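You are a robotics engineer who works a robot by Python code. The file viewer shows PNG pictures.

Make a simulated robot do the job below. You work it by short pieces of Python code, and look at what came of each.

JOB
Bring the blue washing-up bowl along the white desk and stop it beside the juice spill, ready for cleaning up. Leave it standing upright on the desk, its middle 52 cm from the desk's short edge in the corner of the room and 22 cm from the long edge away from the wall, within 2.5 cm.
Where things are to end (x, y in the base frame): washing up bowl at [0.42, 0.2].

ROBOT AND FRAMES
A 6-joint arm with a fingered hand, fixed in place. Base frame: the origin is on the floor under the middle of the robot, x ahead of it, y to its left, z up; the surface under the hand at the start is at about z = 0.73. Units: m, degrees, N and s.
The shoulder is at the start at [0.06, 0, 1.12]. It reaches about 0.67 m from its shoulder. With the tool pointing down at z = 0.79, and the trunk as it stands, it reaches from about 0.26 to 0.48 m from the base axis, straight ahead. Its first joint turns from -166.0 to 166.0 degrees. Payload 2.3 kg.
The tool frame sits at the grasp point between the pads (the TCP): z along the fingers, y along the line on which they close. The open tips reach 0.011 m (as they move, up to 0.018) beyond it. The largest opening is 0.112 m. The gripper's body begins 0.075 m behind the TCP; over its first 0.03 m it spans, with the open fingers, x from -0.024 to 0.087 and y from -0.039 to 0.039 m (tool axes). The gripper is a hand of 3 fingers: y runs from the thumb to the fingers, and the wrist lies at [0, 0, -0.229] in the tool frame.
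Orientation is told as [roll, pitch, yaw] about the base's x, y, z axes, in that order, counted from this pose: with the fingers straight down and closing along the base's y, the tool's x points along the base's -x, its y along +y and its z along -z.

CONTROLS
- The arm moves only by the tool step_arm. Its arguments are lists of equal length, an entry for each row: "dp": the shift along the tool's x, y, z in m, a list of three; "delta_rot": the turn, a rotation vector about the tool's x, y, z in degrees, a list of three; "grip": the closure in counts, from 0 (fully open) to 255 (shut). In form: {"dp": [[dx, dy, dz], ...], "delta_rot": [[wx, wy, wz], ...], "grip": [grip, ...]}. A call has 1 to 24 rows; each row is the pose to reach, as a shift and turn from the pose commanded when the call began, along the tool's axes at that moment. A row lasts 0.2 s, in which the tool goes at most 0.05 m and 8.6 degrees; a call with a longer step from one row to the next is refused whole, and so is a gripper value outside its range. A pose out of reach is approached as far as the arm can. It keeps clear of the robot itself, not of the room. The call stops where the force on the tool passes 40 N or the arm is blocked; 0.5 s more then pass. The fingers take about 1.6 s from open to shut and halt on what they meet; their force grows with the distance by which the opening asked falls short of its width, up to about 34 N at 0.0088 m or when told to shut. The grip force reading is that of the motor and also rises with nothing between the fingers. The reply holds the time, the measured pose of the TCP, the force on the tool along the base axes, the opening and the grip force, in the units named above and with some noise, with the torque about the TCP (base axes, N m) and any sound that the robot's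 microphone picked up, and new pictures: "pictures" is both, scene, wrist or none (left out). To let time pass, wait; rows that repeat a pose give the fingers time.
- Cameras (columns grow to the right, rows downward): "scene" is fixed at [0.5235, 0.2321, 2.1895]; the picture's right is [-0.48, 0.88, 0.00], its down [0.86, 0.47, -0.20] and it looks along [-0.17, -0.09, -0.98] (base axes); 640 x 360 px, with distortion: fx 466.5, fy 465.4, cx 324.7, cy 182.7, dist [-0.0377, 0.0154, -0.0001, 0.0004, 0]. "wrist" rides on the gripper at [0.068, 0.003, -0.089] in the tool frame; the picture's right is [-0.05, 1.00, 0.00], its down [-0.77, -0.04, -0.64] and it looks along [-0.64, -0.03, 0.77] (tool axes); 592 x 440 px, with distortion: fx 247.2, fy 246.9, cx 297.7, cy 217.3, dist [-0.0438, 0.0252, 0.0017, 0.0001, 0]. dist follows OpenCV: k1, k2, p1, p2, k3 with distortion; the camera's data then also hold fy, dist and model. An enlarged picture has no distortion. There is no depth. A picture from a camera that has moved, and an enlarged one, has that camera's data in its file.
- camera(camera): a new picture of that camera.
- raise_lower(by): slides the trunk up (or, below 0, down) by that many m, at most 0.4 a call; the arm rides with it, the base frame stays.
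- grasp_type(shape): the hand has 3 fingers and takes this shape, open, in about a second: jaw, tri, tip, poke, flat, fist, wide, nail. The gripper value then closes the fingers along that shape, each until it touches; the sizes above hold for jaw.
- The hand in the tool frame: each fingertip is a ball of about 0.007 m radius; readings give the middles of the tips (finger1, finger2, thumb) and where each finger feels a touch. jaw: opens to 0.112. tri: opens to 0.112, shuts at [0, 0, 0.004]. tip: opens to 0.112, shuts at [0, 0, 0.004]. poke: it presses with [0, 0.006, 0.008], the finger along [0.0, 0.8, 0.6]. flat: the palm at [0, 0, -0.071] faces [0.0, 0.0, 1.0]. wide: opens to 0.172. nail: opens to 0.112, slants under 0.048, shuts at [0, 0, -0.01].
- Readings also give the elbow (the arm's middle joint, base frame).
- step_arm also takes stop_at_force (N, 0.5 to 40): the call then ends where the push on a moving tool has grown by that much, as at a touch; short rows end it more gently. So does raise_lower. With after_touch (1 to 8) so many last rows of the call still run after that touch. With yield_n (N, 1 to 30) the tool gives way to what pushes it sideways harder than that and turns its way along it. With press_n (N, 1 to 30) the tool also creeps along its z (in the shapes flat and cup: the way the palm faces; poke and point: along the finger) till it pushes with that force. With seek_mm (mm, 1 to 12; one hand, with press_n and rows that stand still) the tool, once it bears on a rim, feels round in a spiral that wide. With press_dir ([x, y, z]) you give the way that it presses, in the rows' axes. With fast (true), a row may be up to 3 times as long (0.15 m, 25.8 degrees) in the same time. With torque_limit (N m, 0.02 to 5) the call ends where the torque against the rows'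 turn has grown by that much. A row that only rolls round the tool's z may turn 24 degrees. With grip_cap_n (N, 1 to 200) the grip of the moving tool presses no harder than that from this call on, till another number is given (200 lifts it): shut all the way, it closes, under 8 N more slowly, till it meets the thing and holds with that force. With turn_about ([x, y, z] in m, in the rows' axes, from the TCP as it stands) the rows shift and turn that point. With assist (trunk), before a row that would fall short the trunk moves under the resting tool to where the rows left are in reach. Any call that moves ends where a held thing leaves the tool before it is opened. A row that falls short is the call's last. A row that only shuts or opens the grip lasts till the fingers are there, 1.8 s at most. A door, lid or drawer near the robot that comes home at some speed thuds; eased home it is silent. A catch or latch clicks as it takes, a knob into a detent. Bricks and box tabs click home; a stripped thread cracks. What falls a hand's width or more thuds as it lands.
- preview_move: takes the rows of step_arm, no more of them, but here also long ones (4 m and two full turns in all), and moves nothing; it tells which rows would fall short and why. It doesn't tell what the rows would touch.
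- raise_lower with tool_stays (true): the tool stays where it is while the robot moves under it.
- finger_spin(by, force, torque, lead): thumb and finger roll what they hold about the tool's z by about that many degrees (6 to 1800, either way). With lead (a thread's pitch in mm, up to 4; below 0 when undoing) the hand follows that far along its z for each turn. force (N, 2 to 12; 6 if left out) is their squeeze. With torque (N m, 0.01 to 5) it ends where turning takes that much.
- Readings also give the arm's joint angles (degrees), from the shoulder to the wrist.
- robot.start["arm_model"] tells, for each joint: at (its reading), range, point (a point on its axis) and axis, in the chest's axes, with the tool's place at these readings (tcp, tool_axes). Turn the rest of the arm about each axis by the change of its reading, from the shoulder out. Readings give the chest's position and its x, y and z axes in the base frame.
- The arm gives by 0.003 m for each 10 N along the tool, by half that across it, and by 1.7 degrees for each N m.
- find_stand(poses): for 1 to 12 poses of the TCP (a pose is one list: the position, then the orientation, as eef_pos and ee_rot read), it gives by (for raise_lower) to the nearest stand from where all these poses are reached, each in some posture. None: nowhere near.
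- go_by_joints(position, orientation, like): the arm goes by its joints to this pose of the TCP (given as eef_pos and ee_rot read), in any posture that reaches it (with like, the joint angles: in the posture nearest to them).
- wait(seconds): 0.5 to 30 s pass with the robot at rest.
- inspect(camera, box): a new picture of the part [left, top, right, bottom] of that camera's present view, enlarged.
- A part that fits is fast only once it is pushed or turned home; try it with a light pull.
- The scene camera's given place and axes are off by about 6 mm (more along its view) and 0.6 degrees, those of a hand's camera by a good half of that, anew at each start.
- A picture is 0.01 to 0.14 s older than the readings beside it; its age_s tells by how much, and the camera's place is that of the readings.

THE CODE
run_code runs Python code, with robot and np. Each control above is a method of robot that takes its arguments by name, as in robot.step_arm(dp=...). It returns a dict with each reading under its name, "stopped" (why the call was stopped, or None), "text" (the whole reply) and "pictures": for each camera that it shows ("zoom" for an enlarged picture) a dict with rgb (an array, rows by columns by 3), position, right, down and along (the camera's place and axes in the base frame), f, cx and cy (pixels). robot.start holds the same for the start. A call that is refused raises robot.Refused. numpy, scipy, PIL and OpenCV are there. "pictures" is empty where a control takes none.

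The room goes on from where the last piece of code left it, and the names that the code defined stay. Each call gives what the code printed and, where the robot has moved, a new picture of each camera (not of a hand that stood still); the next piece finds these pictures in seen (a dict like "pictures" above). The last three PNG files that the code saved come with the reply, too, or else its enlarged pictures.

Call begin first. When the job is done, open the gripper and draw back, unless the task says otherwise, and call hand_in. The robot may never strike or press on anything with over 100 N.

Request:
begin()

```text
The code runs in /workdir/runs/start0.
time: 0.0
eef_pos: [0.2662, 0.0295, 1.0204]
ee_rot: [-0.1, 0.0, 0.0]
contact_force: [0.8, 0.2, 0.7]
moment: [0.03, -0.01, 0.02]
opening: 0.112
grasp_force: 0.1
shape: jaw
fingertips: [[0.0097, 0.0624, 0.0047], [-0.0096, 0.0623, 0.0051], [0.0004, -0.063, 0.0044]]
joint angles: [-7.4, -2.6, 0.0, 128.8, -17.0, 63.0, -99.6]
elbow: [0.0784, 0.0008, 1.347]
trunk travel left (down, up): [-0.475, 0.115]
chest position: [-0.0007, 0.0021, 1.1201]
chest axes: [[1.0, 0.0, 0.0008], [0.0, 1.0, -0.0012], [-0.0008, 0.0012, 1.0]]
at 0 s; pictures: scene, wrist
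```

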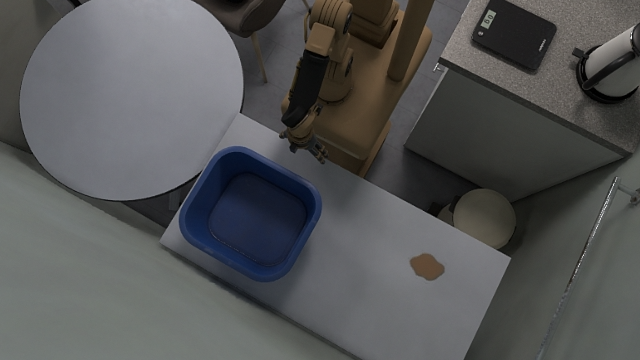

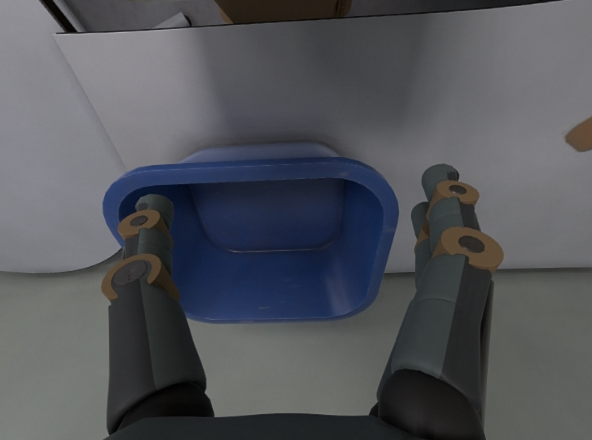

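```python
s=robot.start
print({k:(v if k!='pictures' else None) for k,v in s.items()})
for n,p in s['pictures'].items():
    print(n,{k:v for k,v in p.items() if k!='rgb'})
z1=robot.inspect(camera='scene',box=[150,110,350,310])
z2=robot.inspect(camera='scene',box=[340,170,540,360])
for z in (z1,z2):
    print({k:v for k,v in z['pictures']['zoom'].items() if k!='rgb'}, z['pictures']['zoom']['rgb'].shape)
```

```text
{'stopped': None, 'text': 'time: 0.0\neef_pos: [0.2662, 0.0295, 1.0204]\nee_rot: [-0.1, 0.0, 0.0]\ncontact_force: [0.8, 0.2, 0.7]\nmoment: [0.03, -0.01, 0.02]\nopening: 0.112\ngrasp_force: 0.1\nshape: jaw\nfingertips: [[0.0097, 0.0624, 0.0047], [-0.0096, 0.0623, 0.0051], [0.0004, -0.063, 0.0044]]\njoint angles: [-7.4, -2.6, 0.0, 128.8, -17.0, 63.0, -99.6]\nelbow: [0.0784, 0.0008, 1.347]\ntrunk travel left (down, up): [-0.475, 0.115]\nchest position: [-0.0007, 0.0021, 1.1201]\nchest axes: [[1.0, 0.0, 0.0008], [0.0, 1.0, -0.0012], [-0.0008, 0.0012, 1.0]]', 'time': 0.0, 'eef_pos': [0.2662, 0.0295, 1.0204], 'ee_rot': [-0.1, 0.0, 0.0], 'contact_force': [0.8, 0.2, 0.7], 'moment': [0.03, -0.01, 0.02], 'opening': 0.112, 'grasp_force': 0.1, 'shape': 'jaw', 'fingertips': [[0.0097, 0.0624, 0.0047], [-0.0096, 0.0623, 0.0051], [0.0004, -0.063, 0.0044]], 'joint angles': [-7.4, -2.6, 0.0, 128.8, -17.0, 63.0, -99.6], 'elbow': [0.0784, 0.0008, 1.347], 'trunk travel left (down, up)': [-0.475, 0.115], 'chest position': [-0.0007, 0.0021, 1.1201], 'chest axes': [[1.0, 0.0, 0.0008], [0.0, 1.0, -0.0012], [-0.0008, 0.0012, 1.0]], 'pictures': None, 'arm_model': {'at': [-7.44, -2.62, 0.0, 128.78, -17.03, 63.03, -99.62], 'range': [[-164.0, 164.0], [-84.0, 118.0], [0.0, 0.0], [2.0, 147.0], [-164.0, 164.0], [-164.0, 164.0], [-172.0, 172.0]], 'point': [[0.0608, -0.0012, -0.1412], [0.0609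, -0.0014, 0.0001], [0.0578, -0.0019, 0.0686], [0.0804, 0.0009, 0.23], [0.1521, 0.0102, 0.2143], [0.267, 0.0253, 0.1294], [0.2669, 0.0255, 0.0594]], 'axis': [[-0.0008, 0.0012, -1.0], [-0.1295, 0.9916, 0.0013], [0.0, 0.0, 0.0], [-0.1295, 0.9916, 0.0013], [0.8, 0.1053, -0.5906], [0.1444, 0.8545, -0.499], [-0.0007, 0.0015, -1.0]], 'slides': [False, False, False, False, False, False, False], 'tcp': [0.2668, 0.0257, -0.0993], 'tool_axes': [[-1.0, 0.0, 0.0007], [0.0, 1.0, 0.0015], [-0.0007, 0.0015, -1.0]]}}
scene {'position': array([0.5235, 0.2321, 2.1895]), 'right': array([-0.48  ,  0.8773,  0.    ]), 'down': array([ 0.8604,  0.4707, -0.1952]), 'along': array([-0.1712, -0.0937, -0.9808]), 'f': 466.5, 'cx': 324.7, 'cy': 182.7, 'fy': 465.4, 'dist': array([-0.0377,  0.0154, -0.0001,  0.0004,  0.    ]), 'model': 'radial', 'age_s': 0.025}
wrist {'position': array([0.1975, 0.0314, 1.1103]), 'right': array([ 4.690e-02,  9.989e-01, -5.000e-04]), 'down': array([ 0.7697, -0.0358,  0.6373]), 'along': array([ 0.6366, -0.0303, -0.7706]), 'f': 247.2, 'cx': 297.7, 'cy': 217.3, 'fy': 246.9, 'dist': array([-0.0438,  0.0252,  0.0017,  0.0001,  0.    ]), 'model': 'radial', 'age_s': 0.018}
{'position': array([0.5235, 0.2321, 2.1895]), 'right': array([-0.48  ,  0.8773,  0.    ]), 'down': array([ 0.8604,  0.4707, -0.1952]), 'along': array([-0.1712, -0.0937, -0.9808]), 'f': 827.9, 'cx': 453.7, 'cy': 130.0, 'age_s': 0.025} (358, 640, 3)
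{'position': array([0.5235, 0.2321, 2.1895]), 'right': array([-0.48  ,  0.8773,  0.    ]), 'down': array([ 0.8604,  0.4707, -0.1952]), 'along': array([-0.1712, -0.0937, -0.9808]), 'f': 868.1, 'cx': 103.1, 'cy': 23.8, 'age_s': 0.025} (358, 640, 3)
at 0 s; pictures: 002_zoom.png, 003_zoom.png
```

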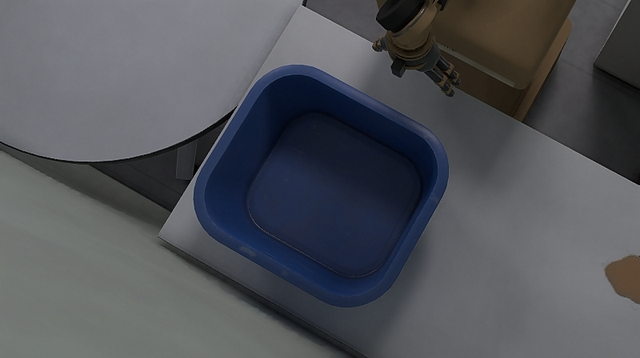

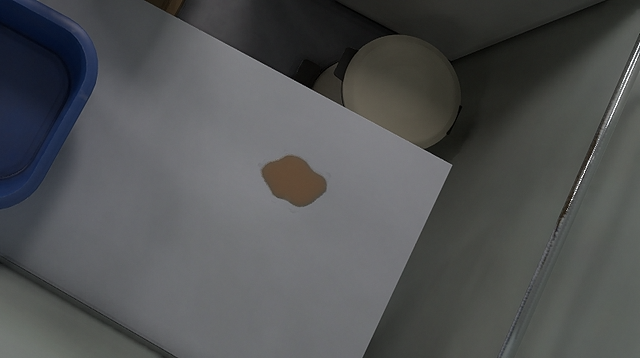

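```python
import cv2
from PIL import Image, ImageDraw
from scipy.spatial.transform import Rotation as Rot
def Kd(p):
    K=np.array([[p['f'],0,p['cx']],[0,p.get('fy',p['f']),p['cy']],[0,0,1.]])
    return K,np.array(p.get('dist',np.zeros(5)),float)
def Rc(p): return np.array([p['right'],p['down'],p['along']],float)
def ray(p,uv):
    K,d=Kd(p); n=cv2.undistortPoints(np.array(uv,float).reshape(-1,1,2),K,d).reshape(-1,2)
    return np.c_[n,np.ones(len(n))]@Rc(p)
def onz(p,uv,z):
    r=ray(p,uv); o=np.array(p['position']); return o+r*((z-o[2])/r[:,2])[:,None]
def proj(p,P):
    K,d=Kd(p); c=(np.array(P,float).reshape(-1,3)-p['position'])@Rc(p).T
    return cv2.projectPoints(c,np.zeros(3),np.zeros(3),K,d)[0].reshape(-1,2)
def up(p,fn,k=2,box=None):
    im=Image.fromarray(p['rgb'])
    if box: im=im.crop(box)
    im=im.resize((im.width*k,im.height*k),Image.LANCZOS); im.save(fn)
S0=s['pictures']['scene'];W0=s['pictures']['wrist']
print('desk corners',onz(S0,[[240,113],[160,243],[511,258],[465,359]],0.73))
print('spill',onz(S0,[[427,266],[409,263],[445,270]],0.73))
print('wrist desk',onz(W0,[[55,35],[300,21],[570,2],[420,271],[580,267],[566,138]],0.73))
up(S0,'a.png',2);up(W0,'b.png',2)
z=robot.inspect(camera='scene',box=[170,135,330,295]); Z0=z['pictures']['zoom']; up(Z0,'c.png',2)
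print({k:v for k,v in Z0.items() if k!='rgb'})
```

```text
desk corners [[ 0.19681178 -0.26487384  0.73      ]
 [ 0.68494565 -0.26662551  0.73      ]
 [ 0.20069376  0.71558938  0.73      ]
 [ 0.53994104  0.71878646  0.73      ]]
spill [[0.34778336 0.49600926 0.73      ]
 [0.36621735 0.44293104 0.73      ]
 [0.33212403 0.550397   0.73      ]]
wrist desk [[ 0.20171346 -0.27185182  0.73      ]
 [ 0.200824    0.03382833  0.73      ]
 [ 0.20302055  0.34504974  0.73      ]
 [ 0.69683831  0.30916281  0.73      ]
 [ 0.69779202  0.69189313  0.73      ]
 [ 0.36647028  0.45102704  0.73      ]]
{'position': array([0.5235, 0.2321, 2.1895]), 'right': array([-0.48  ,  0.8773,  0.    ]), 'down': array([ 0.8604,  0.4707, -0.1952]), 'along': array([-0.1712, -0.0937, -0.9808]), 'f': 1036.2, 'cx': 486.9, 'cy': 106.6, 'age_s': 0.025}
at 0 s; pictures: a.png, b.png, c.png
```

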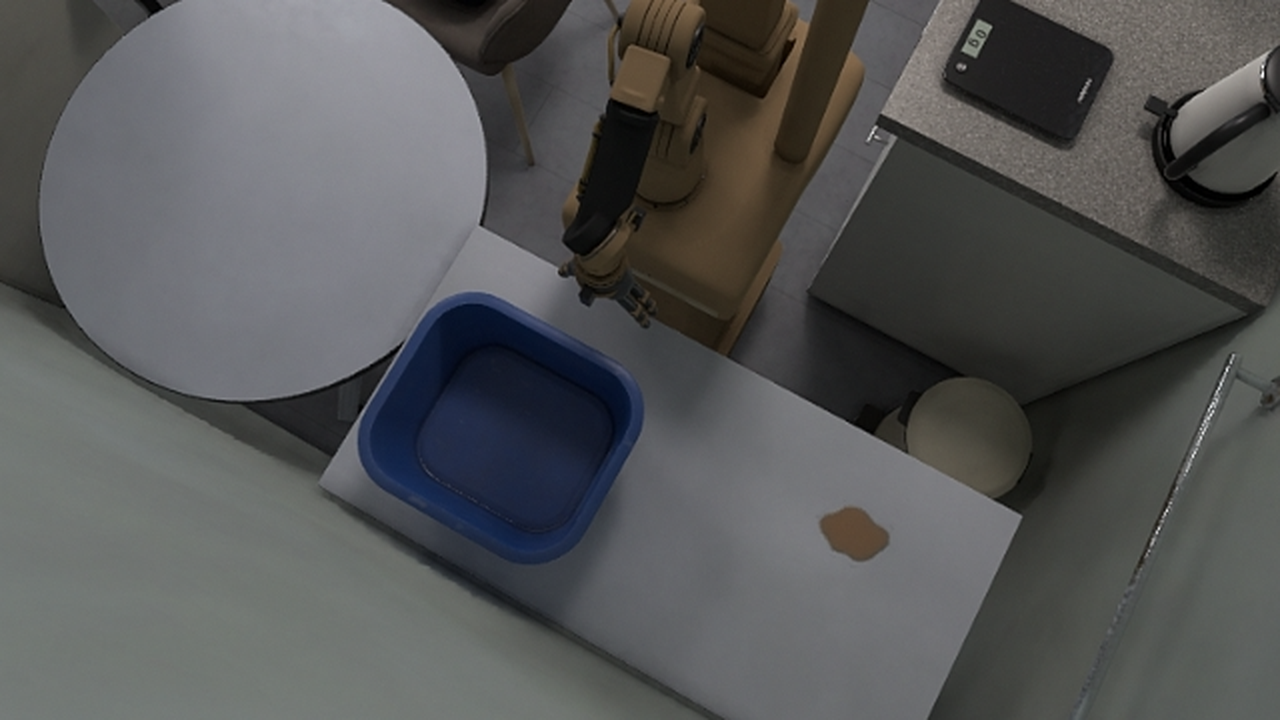

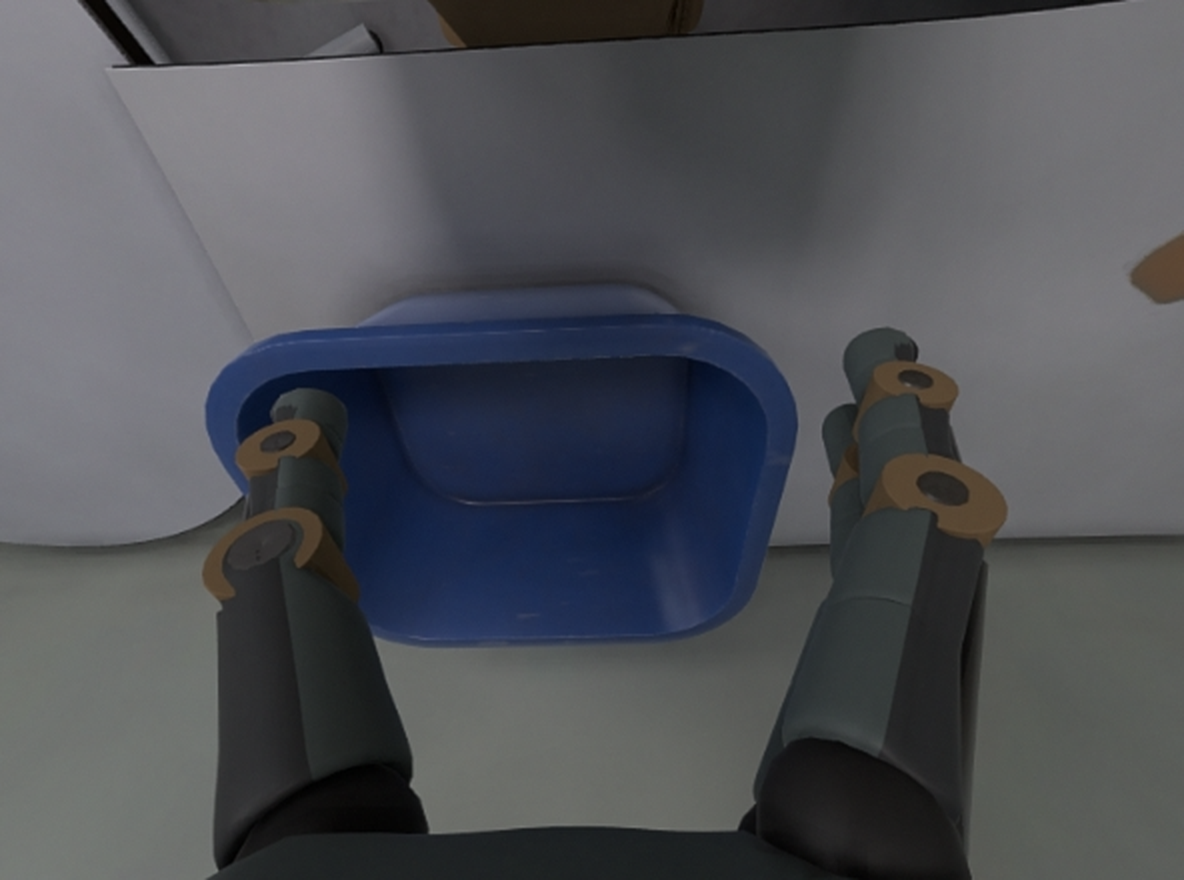

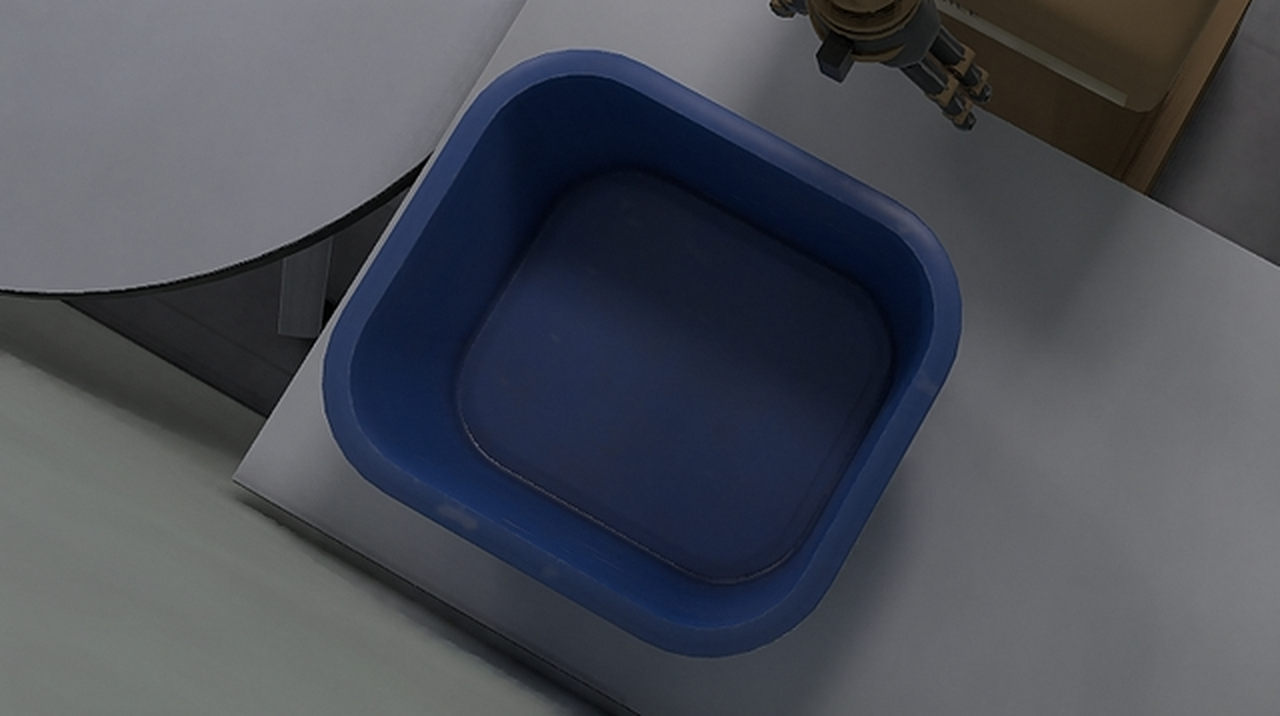

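```python
from scipy.optimize import least_squares
zo=np.array([[570,50],[520,63],[480,93],[440,160],[380,260],[335,330],[323,385],[335,435],[370,478],[480,545],[600,612],[660,646],[715,657],[770,645],[815,608],[880,495],[945,380],[961,320],[952,260],[915,212],[780,140],[650,67],[615,54]])/2
zi=np.array([[575,75],[530,88],[495,118],[430,228],[362,335],[350,380],[360,422],[392,460],[520,537],[660,615],[710,627],[760,615],[795,582],[860,465],[920,360],[934,315],[925,270],[895,232],[760,158],[630,86]])/2
wo=np.array([[205,410],[215,380],[250,348],[300,331],[400,324],[550,318],[680,314],[730,328],[775,362],[797,410],[790,470],[770,545],[750,605],[720,627],[670,639],[550,644],[430,646],[380,636]])/2
wi=np.array([[238,425],[245,400],[275,378],[330,368],[500,362],[670,356],[715,365],[750,388],[766,425],[755,510],[737,590]])/2
def sd(P,cx,cy,th,a,b,r):
    c,s_=np.cos(th),np.sin(th); d=P[:,:2]-[cx,cy]
    q=np.abs(np.c_[d[:,0]*c+d[:,1]*s_,-d[:,0]*s_+d[:,1]*c])-[a-r,b-r]
    return np.linalg.norm(np.maximum(q,0),axis=1)+np.minimum(q.max(1),0)-r
def res(v):
    cx,cy,th,a,b,r,z,w=v
    return np.r_[sd(onz(Z0,zo,z),cx,cy,th,a,b,r),sd(onz(W0,wo,z),cx,cy,th,a,b,r),sd(onz(Z0,zi,z),cx,cy,th,a-w,b-w,r-w),sd(onz(W0,wi,z),cx,cy,th,a-w,b-w,r-w)]
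f=least_squares(res,[0.48,-0.05,0,0.16,0.18,0.07,0.86,0.02]);print(f.x.round(4),np.std(f.fun))
zb=np.array([[630,170],[580,182],[545,215],[505,285],[465,355],[457,400],[475,445],[500,468],[600,525],[680,572],[730,583],[780,565],[810,530],[885,385],[890,340],[865,290],[750,228]])/2
f2=least_squares(lambda v:sd(onz(Z0,zb,0.735),*v),[0.48,-0.05,0,0.12,0.13,0.05]);print(f2.x.round(4),np.std(f2.fun))
print(onz(W0,np.array([[420,296],[520,288],[620,284],[660,298]])/2,0.73))
```

```text
[ 0.4697 -0.0345  0.0033  0.159   0.1778  0.0852  0.8866  0.0186] 0.0016361653560906227
[ 0.4713 -0.0371  0.0021  0.1168  0.1372  0.0639] 0.0009097766259688697
[[ 0.3580353  -0.11965292  0.73      ]
 [ 0.35558624 -0.03699745  0.73      ]
 [ 0.35609823  0.04345502  0.73      ]
 [ 0.36948189  0.07585299  0.73      ]]
at 0 s; pictures: none, as the robot has not moved
```

```python
R0=np.diag([-1.,1,-1])
def RM(e): return Rot.from_euler('xyz',e,degrees=True).as_matrix()@R0
st={'r':robot.start}
def rows(P,E,grip,step=0.02,rs=5,frm=None):
    p0,e0=frm if frm else (st['r']['eef_pos'],st['r']['ee_rot'])
    Ra=RM(e0); d=Ra.T@(np.array(P)-p0); w=Rot.from_matrix(Ra.T@RM(E)).as_rotvec(degrees=True)
    n=int(max(1,np.ceil(np.linalg.norm(d)/step),np.ceil(np.linalg.norm(w)/rs)))
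    t=np.arange(1,n+1)/n
    return dict(dp=[(d*k).tolist() for k in t],delta_rot=[(w*k).tolist() for k in t],grip=[grip]*n)
def show(r):
    print({k:r.get(k) for k in ('time','stopped','eef_pos','ee_rot','contact_force','moment','opening','grasp_force','joint angles')})
def mv(P,E,grip,step=0.02,rs=5,**kw):
    r=robot.step_arm(**rows(P,E,grip,step,rs),**kw); st['r']=r; show(r); return r
for E in ([0,0,0],[0,-15,0],[0,-20,0],[0,-25,0],[5,-20,0],[0,-30,0]):
    print(E,robot.find_stand(poses=[[0.425,0.134,0.868]+E,[0.375,0.369,0.868]+E,[0.375,0.369,0.92]+E])['text'])
    print('   ',robot.preview_move(**rows([0.375,0.369,0.868],E,0,step=1,rs=90))['text'])
```

```text
[0, 0, 0] by: None
    would fall short: row 1 (row 1: the arm is stretched; short by 0.045 m and 0.0 degrees; no clear posture reaches the last pose from here; it does with the tool turned by [30.0, 0.0, 0.0] degrees about the base axes; with assist the robot looks for a place from which the rows are in reach)
fingertips at the last pose, as now bent (base frame): [[0.365, 0.429, 0.864], [0.385, 0.429, 0.864], [0.375, 0.304, 0.865]]
[0, -15, 0] by: None
    would fall short: row 1 (row 1: the arm is stretched; short by 0.003 m and 0.0 degrees; no clear posture reaches the last pose from here; it does with the tool turned by [14.0, 0.0, 4.0] degrees about the base axes; with assist the robot looks for a place from which the rows are in reach)
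fingertips at the last pose, as now bent (base frame): [[0.366, 0.429, 0.862], [0.386, 0.429, 0.867], [0.376, 0.304, 0.865]]
[0, -20, 0] by: None
    every row is in reach
fingertips at the last pose, as now bent (base frame): [[0.367, 0.429, 0.861], [0.386, 0.429, 0.868], [0.376, 0.304, 0.865]]
[0, -25, 0] by: None
    every row is in reach
fingertips at the last pose, as now bent (base frame): [[0.368, 0.429, 0.86], [0.386, 0.429, 0.869], [0.376, 0.304, 0.865]]
[5, -20, 0] by: None
    every row is in reach
fingertips at the last pose, as now bent (base frame): [[0.365, 0.429, 0.866], [0.384, 0.429, 0.873], [0.378, 0.305, 0.86]]
[0, -30, 0] by: None
    every row is in reach
fingertips at the last pose, as now bent (base frame): [[0.369, 0.429, 0.86], [0.386, 0.429, 0.87], [0.377, 0.304, 0.865]]
at 0 s; pictures: scene, wrist
```

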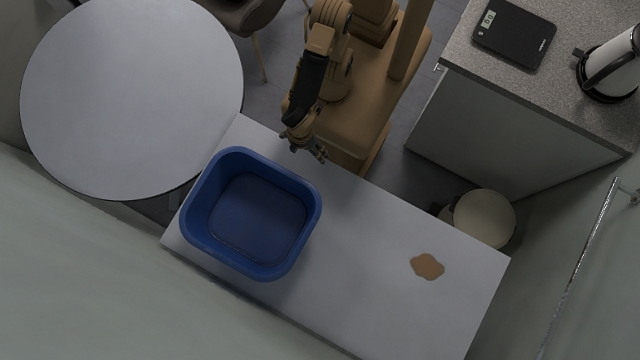

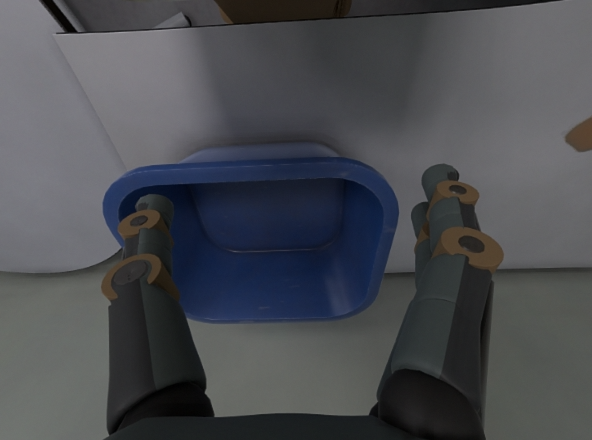

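```python
r=mv([0.29,0.26,1.0],[0,0,0],0,step=0.025,pictures='wrist'); W1=r['pictures']['wrist']
r=mv([0.29,0.26,0.80],[0,0,0],0,step=0.02,pictures='wrist'); W2=r['pictures']['wrist']
up(W1,'a.png',2);up(W2,'b.png',2)
```

```text
{'time': 3.2, 'stopped': None, 'eef_pos': [0.289, 0.2581, 0.9985], 'ee_rot': [-0.1, -0.1, 0.0], 'contact_force': [0.7, 1.0, -0.5], 'moment': [0.03, -0.01, 0.02], 'opening': 0.112, 'grasp_force': 0.1, 'joint angles': [-48.1, 30.9, 0.0, 87.0, -20.4, 73.1, -62.2]}
{'time': 5.6, 'stopped': None, 'eef_pos': [0.2899, 0.2593, 0.8016], 'ee_rot': [0.0, 0.2, 0.0], 'contact_force': [0.6, -0.5, 0.4], 'moment': [0.0, -0.01, -0.01], 'opening': 0.112, 'grasp_force': 0.1, 'joint angles': [-47.8, 62.1, 0.0, 88.8, -7.9, 33.7, -51.5]}
at 6 s; pictures: scene, wrist, a.png, b.png
```

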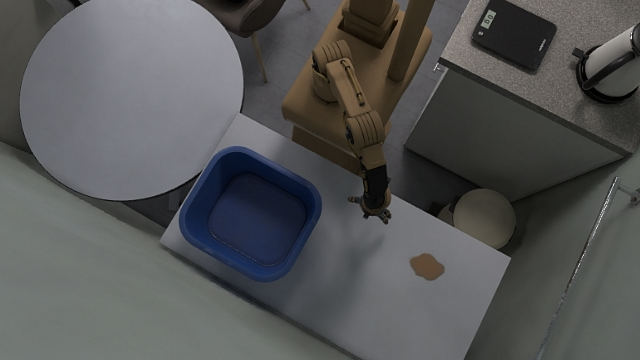

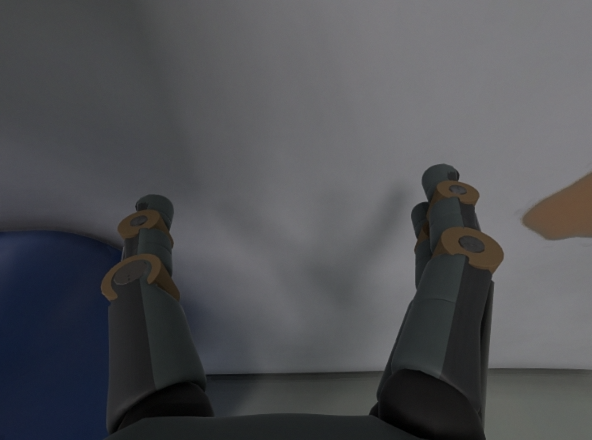

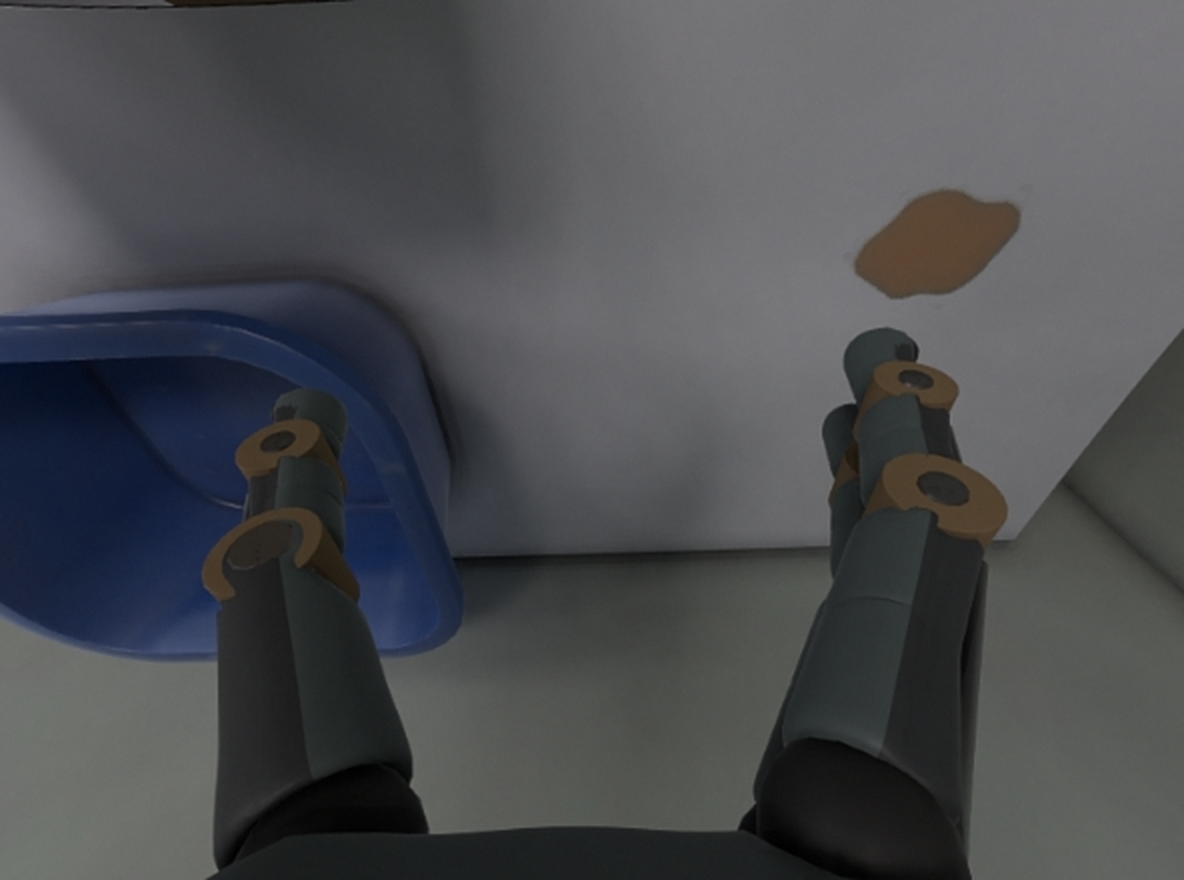

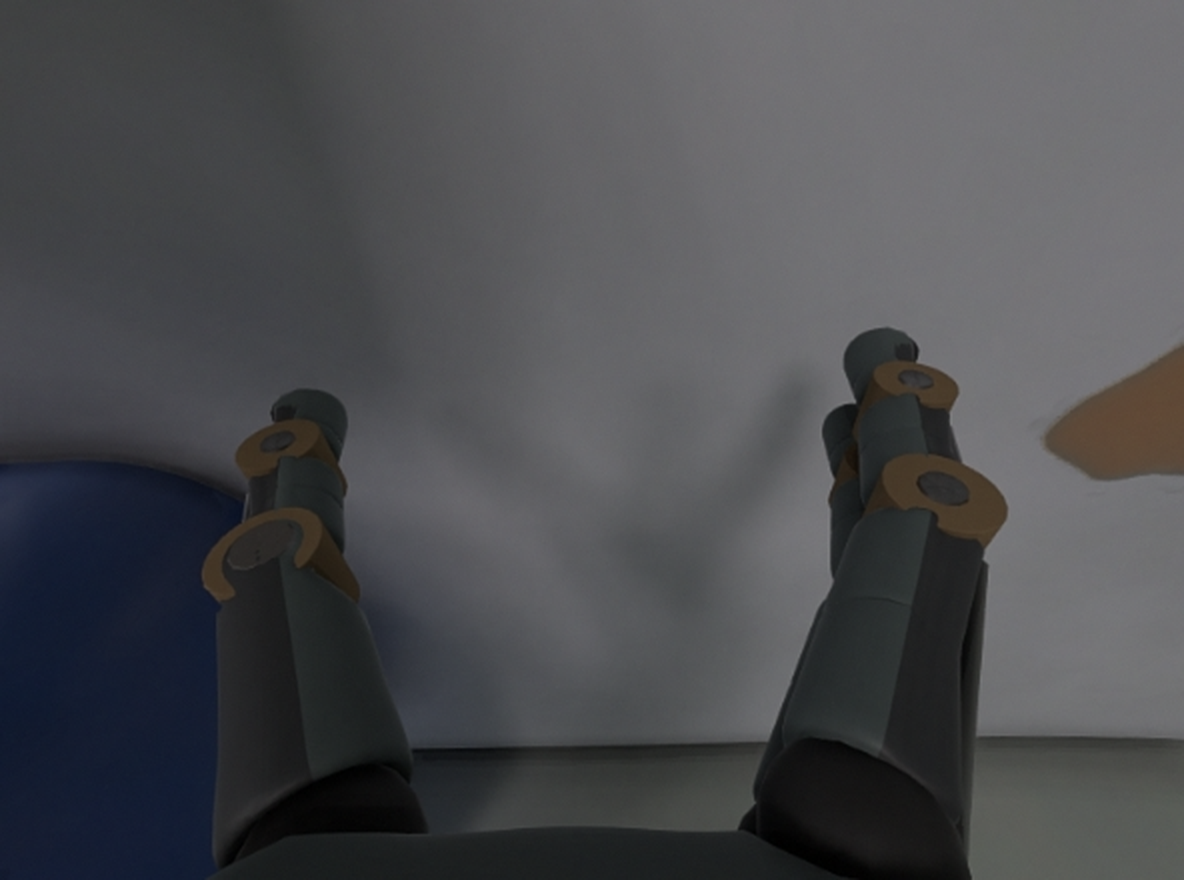

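```python
r=mv([0.32,0.28,0.82],[0,-24,0],0,step=0.02,pictures='wrist'); W3=r['pictures']['wrist']
up(W3,'a.png',2)
```

```text
{'time': 7.1, 'stopped': None, 'eef_pos': [0.3205, 0.2798, 0.8211], 'ee_rot': [-0.1, -24.2, 0.1], 'contact_force': [0.4, 0.8, -0.3], 'moment': [0.01, 0.02, -0.04], 'opening': 0.112, 'grasp_force': 0.1, 'joint angles': [-58.8, 59.4, 0.0, 96.7, -70.0, 26.6, 21.0]}
at 7 s; pictures: scene, wrist, a.png
```

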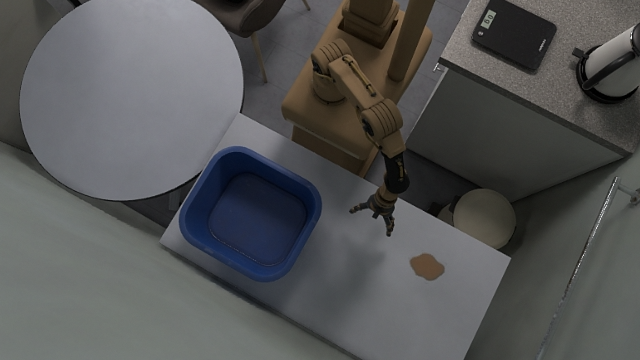

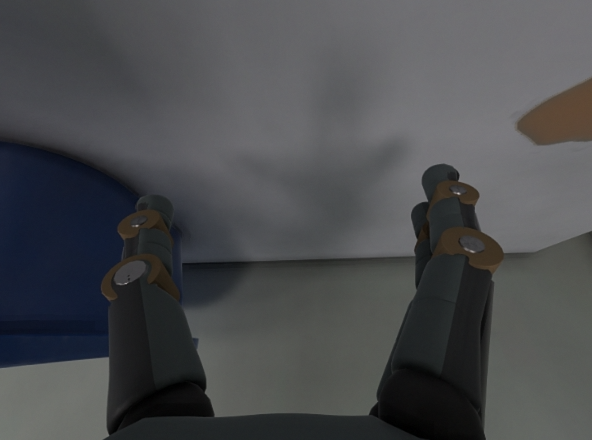

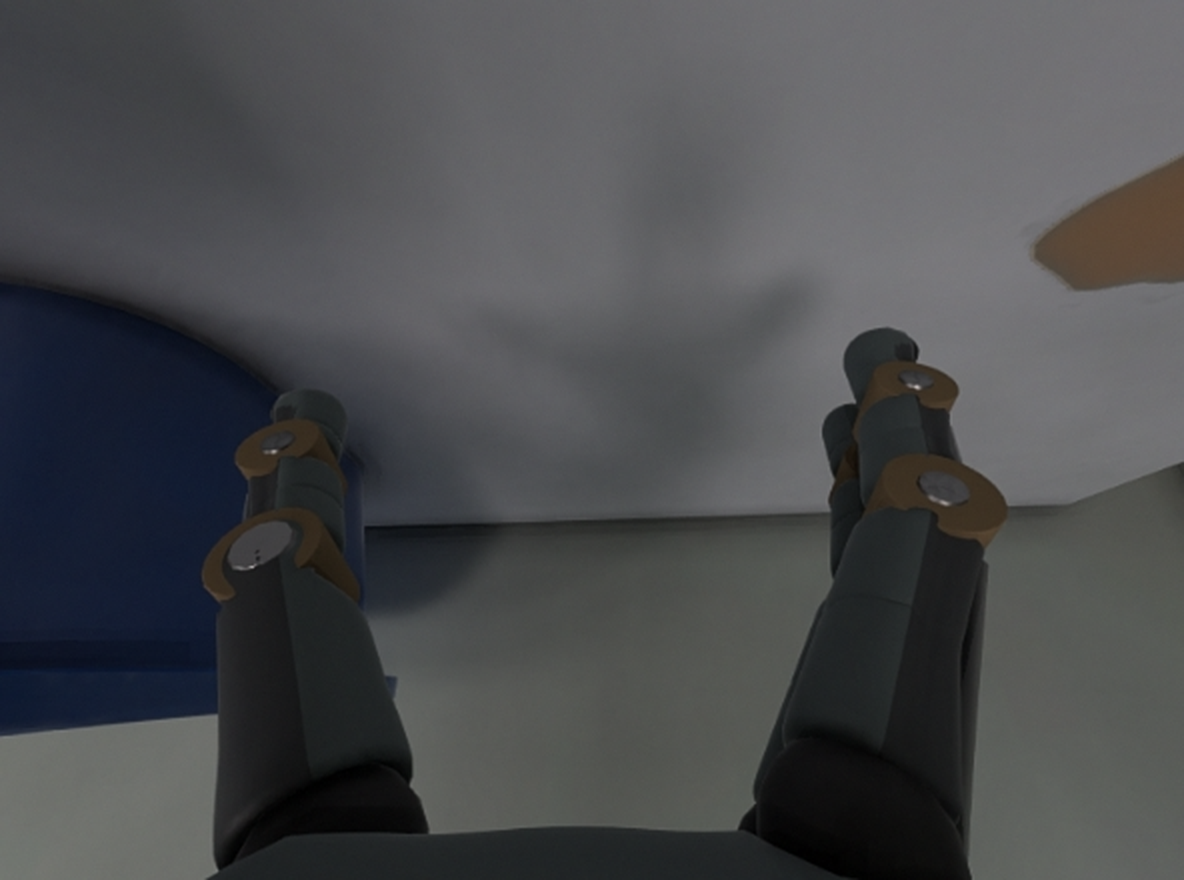

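```python
def hit(p,uv,v=f.x):
    r=ray(p,[uv])[0]; t=np.linspace(0.03,0.8,3000); P=p['position']+t[:,None]*r
    d=sd(P,*v[:6]); i=np.argmax(d<0) if (d<0).any() else np.argmin(d); return P[i].round(4),d[i].round(4)
print(W3['position'])
for uv in ([5,367],[100,357],[5,335],[100,333],[198,339],[197,350]): print(uv,hit(W3,uv))
r=mv([0.33,0.28,0.96],[0,-24,0],0,step=0.02)
r=mv([0.395,0.132,0.95],[0,-24,0],0,step=0.02,pictures='wrist'); W4=r['pictures']['wrist']
up(W4,'a.png',2)
```

```text
[0.2228 0.284  0.8734]
[5, 367] (array([0.3579, 0.134 , 0.8822]), np.float64(-0.0002))
[100, 357] (array([0.4046, 0.1429, 0.8823]), np.float64(-0.0002))
[5, 335] (array([0.3532, 0.1313, 0.8684]), np.float64(-0.0004))
[100, 333] (array([0.3981, 0.1429, 0.8679]), np.float64(-0.0002))
[198, 339] (array([0.5761, 0.137 , 0.8714]), np.float64(0.0))
[197, 350] (array([0.5762, 0.1376, 0.8843]), np.float64(0.0007))
{'time': 8.8, 'stopped': None, 'eef_pos': [0.3305, 0.2806, 0.9599], 'ee_rot': [0.5, -23.6, -0.2], 'contact_force': [-0.4, -0.5, -1.1], 'moment': [0.01, 0.02, -0.01], 'opening': 0.112, 'grasp_force': 0.1, 'joint angles': [-57.1, 34.6, 0.0, 98.2, -44.2, 44.1, -19.8]}
{'time': 11.1, 'stopped': None, 'eef_pos': [0.3939, 0.1335, 0.9511], 'ee_rot': [-0.1, -24.1, -0.1], 'contact_force': [-0.7, 0.6, 0.4], 'moment': [-0.04, -0.02, -0.03], 'opening': 0.112, 'grasp_force': 0.2, 'joint angles': [-28.7, 25.8, 0.0, 118.0, -43.8, 21.5, -31.8]}
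at 11 s; pictures: scene, wrist, a.png
```

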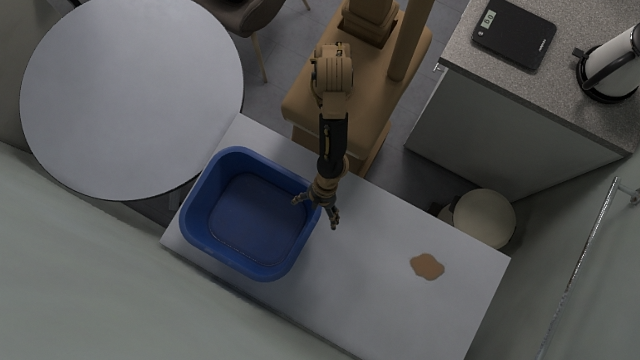

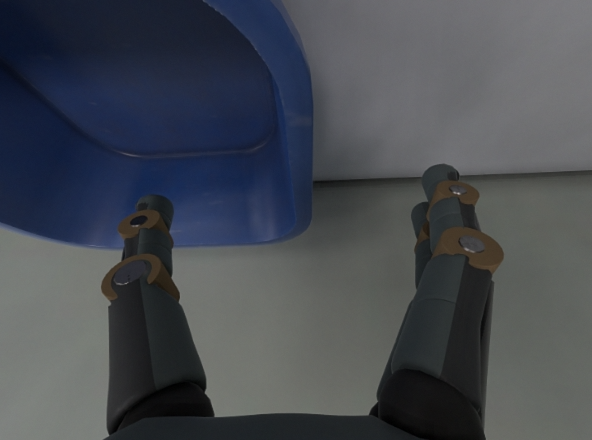

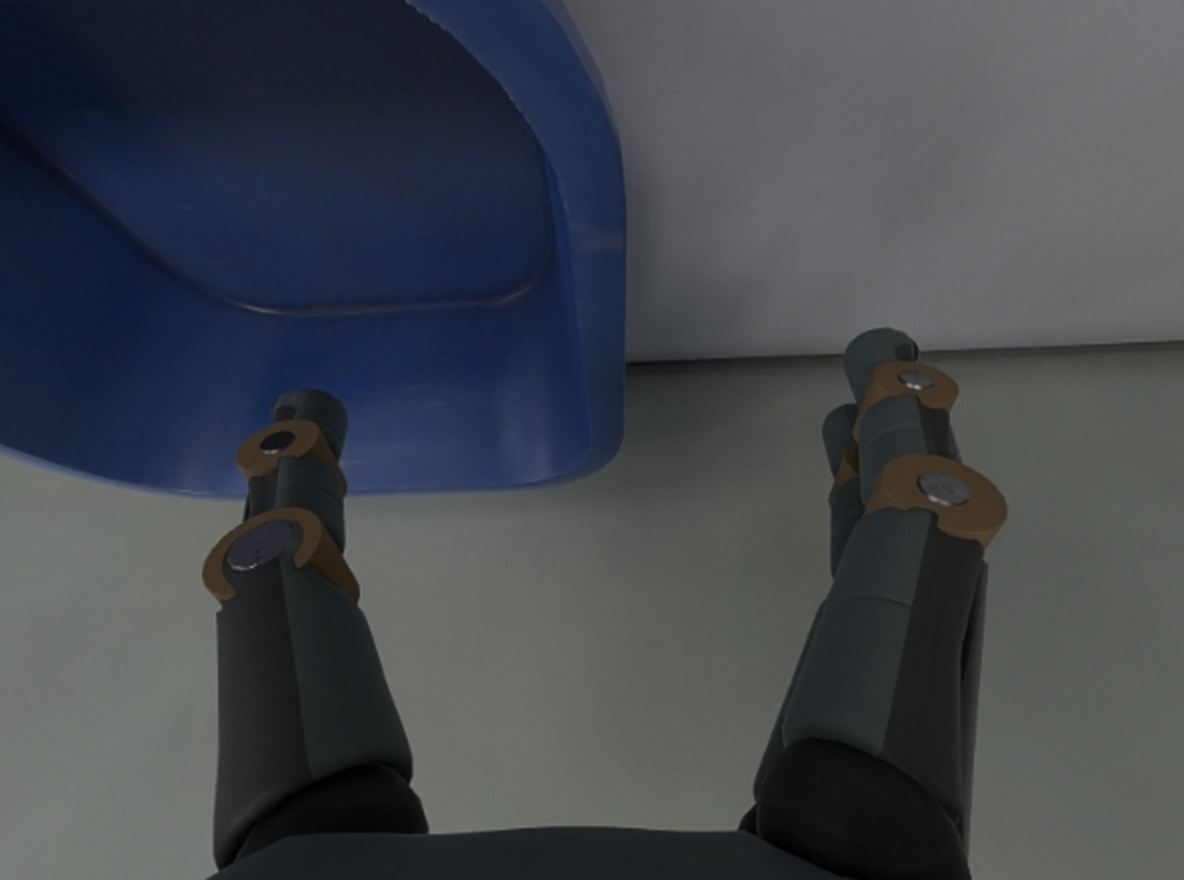

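```python
print('inner',onz(W4,np.array([[545,150],[566,220],[575,300],[590,420]])/2,0.883).round(4))
print('outer',onz(W4,np.array([[620,150],[626,220],[626,300],[624,420]])/2,0.870).round(4))
print('far',onz(W4,np.array([[350,493],[450,490]])/2,0.883).round(4))
E=[0,-22,0]
a=rows([0.425,0.131,0.863],E,0,step=0.03); 
print(robot.preview_move(**a)['text'])
print(robot.preview_move(**rows([0.375,0.372,0.863],E,0,step=1))['text'])
r=mv([0.413,0.131,0.905],E,100,step=0.01,pictures='wrist'); print(r['fingertips'])
up(r['pictures']['wrist'],'a.png',2)
```

```text
inner [[0.3767 0.1233 0.883 ]
 [0.3991 0.1266 0.883 ]
 [0.4342 0.1265 0.883 ]
 [0.5268 0.1269 0.883 ]]
outer [[0.3864 0.1433 0.87  ]
 [0.4111 0.1453 0.87  ]
 [0.45   0.1457 0.87  ]
 [0.5526 0.1456 0.87  ]]
far [[ 0.6253 -0.0526  0.883 ]
 [ 0.6252  0.0213  0.883 ]]
every row is in reach
fingertips at the last pose, as now bent (base frame): [[0.419, 0.191, 0.854], [0.437, 0.191, 0.862], [0.428, 0.066, 0.859]]
every row is in reach
fingertips at the last pose, as now bent (base frame): [[0.368, 0.432, 0.854], [0.387, 0.432, 0.861], [0.377, 0.307, 0.858]]
{'time': 12.8, 'stopped': None, 'eef_pos': [0.4138, 0.1305, 0.9058], 'ee_rot': [-0.2, -22.5, 0.4], 'contact_force': [0.3, 1.0, -1.1], 'moment': [0.01, -0.01, -0.03], 'opening': 0.0676, 'grasp_force': 0.0, 'joint angles': [-25.8, 37.4, 0.0, 112.0, -47.7, 16.0, -27.5]}
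[[0.0094, 0.0396, 0.0048], [-0.011, 0.0394, 0.0057], [0.0007, -0.0419, 0.0039]]
at 13 s; pictures: scene, wrist, a.png
```

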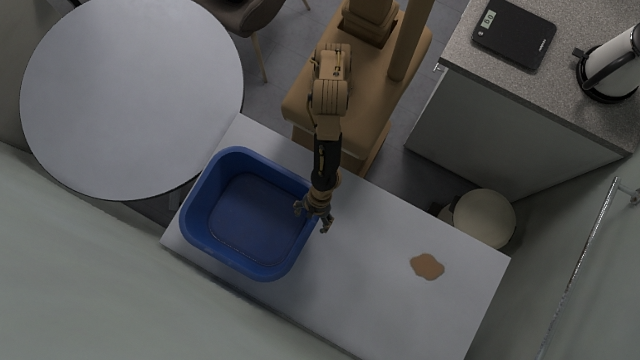

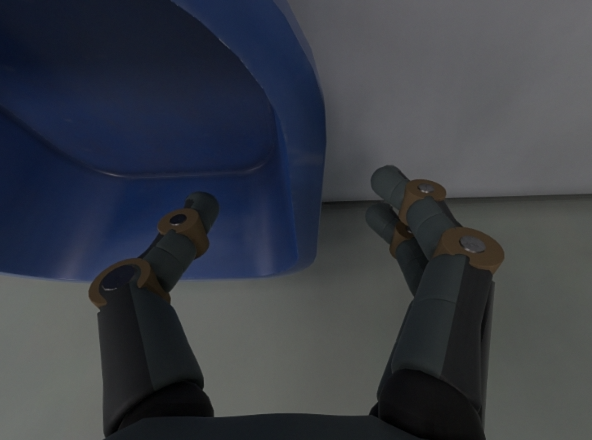

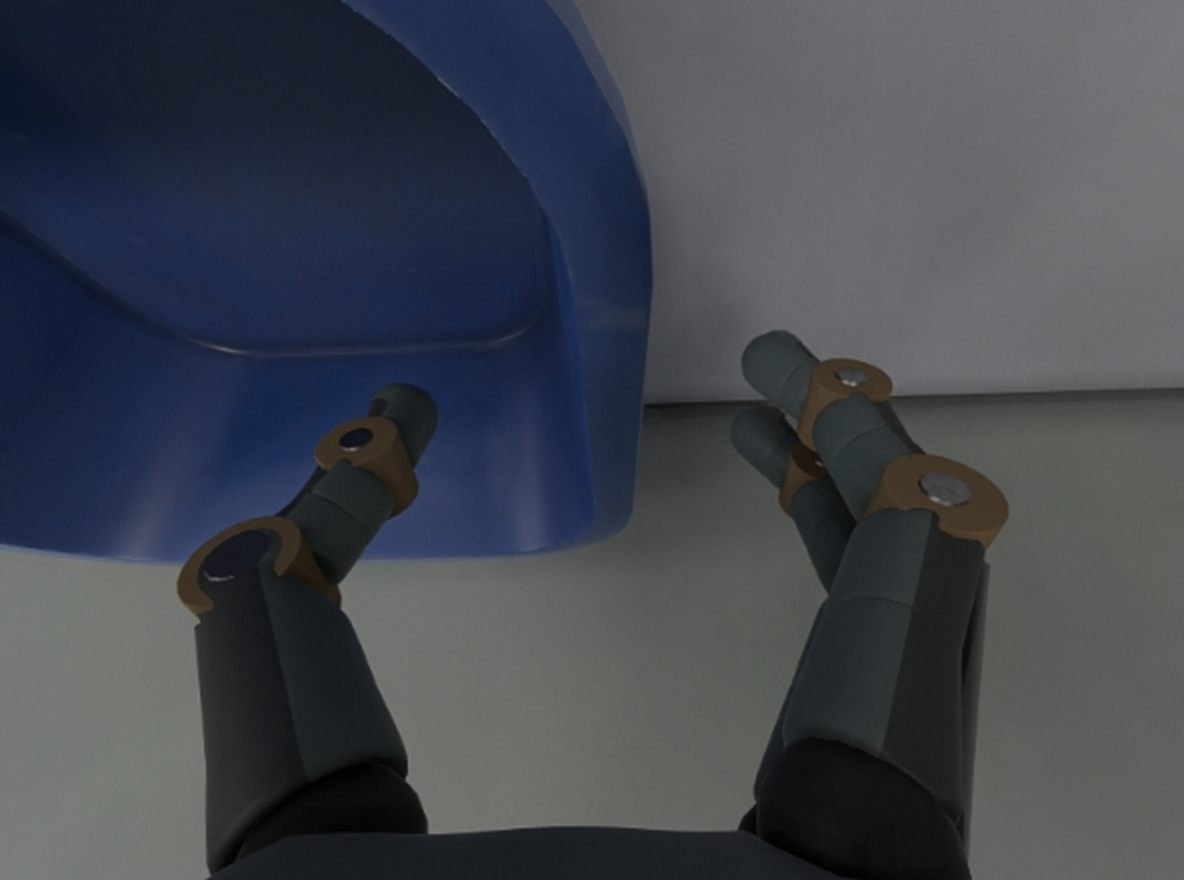

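```python
r=mv([0.428,0.1365,0.8775],E,100,step=0.008,stop_at_force=5,pictures='wrist')
up(r['pictures']['wrist'],'a.png',2)
if not r['stopped']:
    r=robot.step_arm(dp=[[0,0,0]]*4,delta_rot=[[0,0,0]]*4,grip=[160,255,255,255],grip_cap_n=8,pictures='wrist'); st['r']=r; print(r['text'])
    up(r['pictures']['wrist'],'b.png',2)
```

```text
{'time': 14.4, 'stopped': None, 'eef_pos': [0.4275, 0.1354, 0.8757], 'ee_rot': [-0.2, -21.6, -0.1], 'contact_force': [-0.7, 0.6, 0.1], 'moment': [-0.01, 0.02, -0.01], 'opening': 0.0676, 'grasp_force': 0.1, 'joint angles': [-25.3, 45.7, 0.0, 105.2, -49.0, 15.2, -25.6]}
time: 17.6
eef_pos: [0.4277, 0.1358, 0.8756]
ee_rot: [-0.2, -21.8, -0.1]
contact_force: [-0.2, 2.5, -1.2]
mean force: [-0.05, 0.52, 0.13]
moment: [0.01, 0.01, 0.0]
opening: 0.017
grasp_force: 7.9
shape: jaw
fingertips: [[0.0096, 0.0159, 0.0046], [-0.0099, 0.0163, 0.0054], [-0.0003, -0.0154, 0.0024]]
touch: [[0.0087, 0.0106, 0.0042], [-0.0096, 0.011, 0.005], [-0.0003, -0.0089, 0.0039]]
joint angles: [-25.2, 45.8, 0.0, 105.2, -48.9, 15.0, -25.6]
elbow: [0.2243, 0.0784, 1.258]
joints allow a turn about the tool's z of: [200.0, -150.0]
trunk travel left (down, up): [-0.475, 0.115]
chest position: [-0.0001, 0.0027, 1.1195]
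chest axes: [[1.0, 0.0, 0.0003], [0.0, 1.0, -0.0021], [-0.0003, 0.0021, 1.0]]
at 18 s; pictures: scene, wrist, a.png, b.png
```

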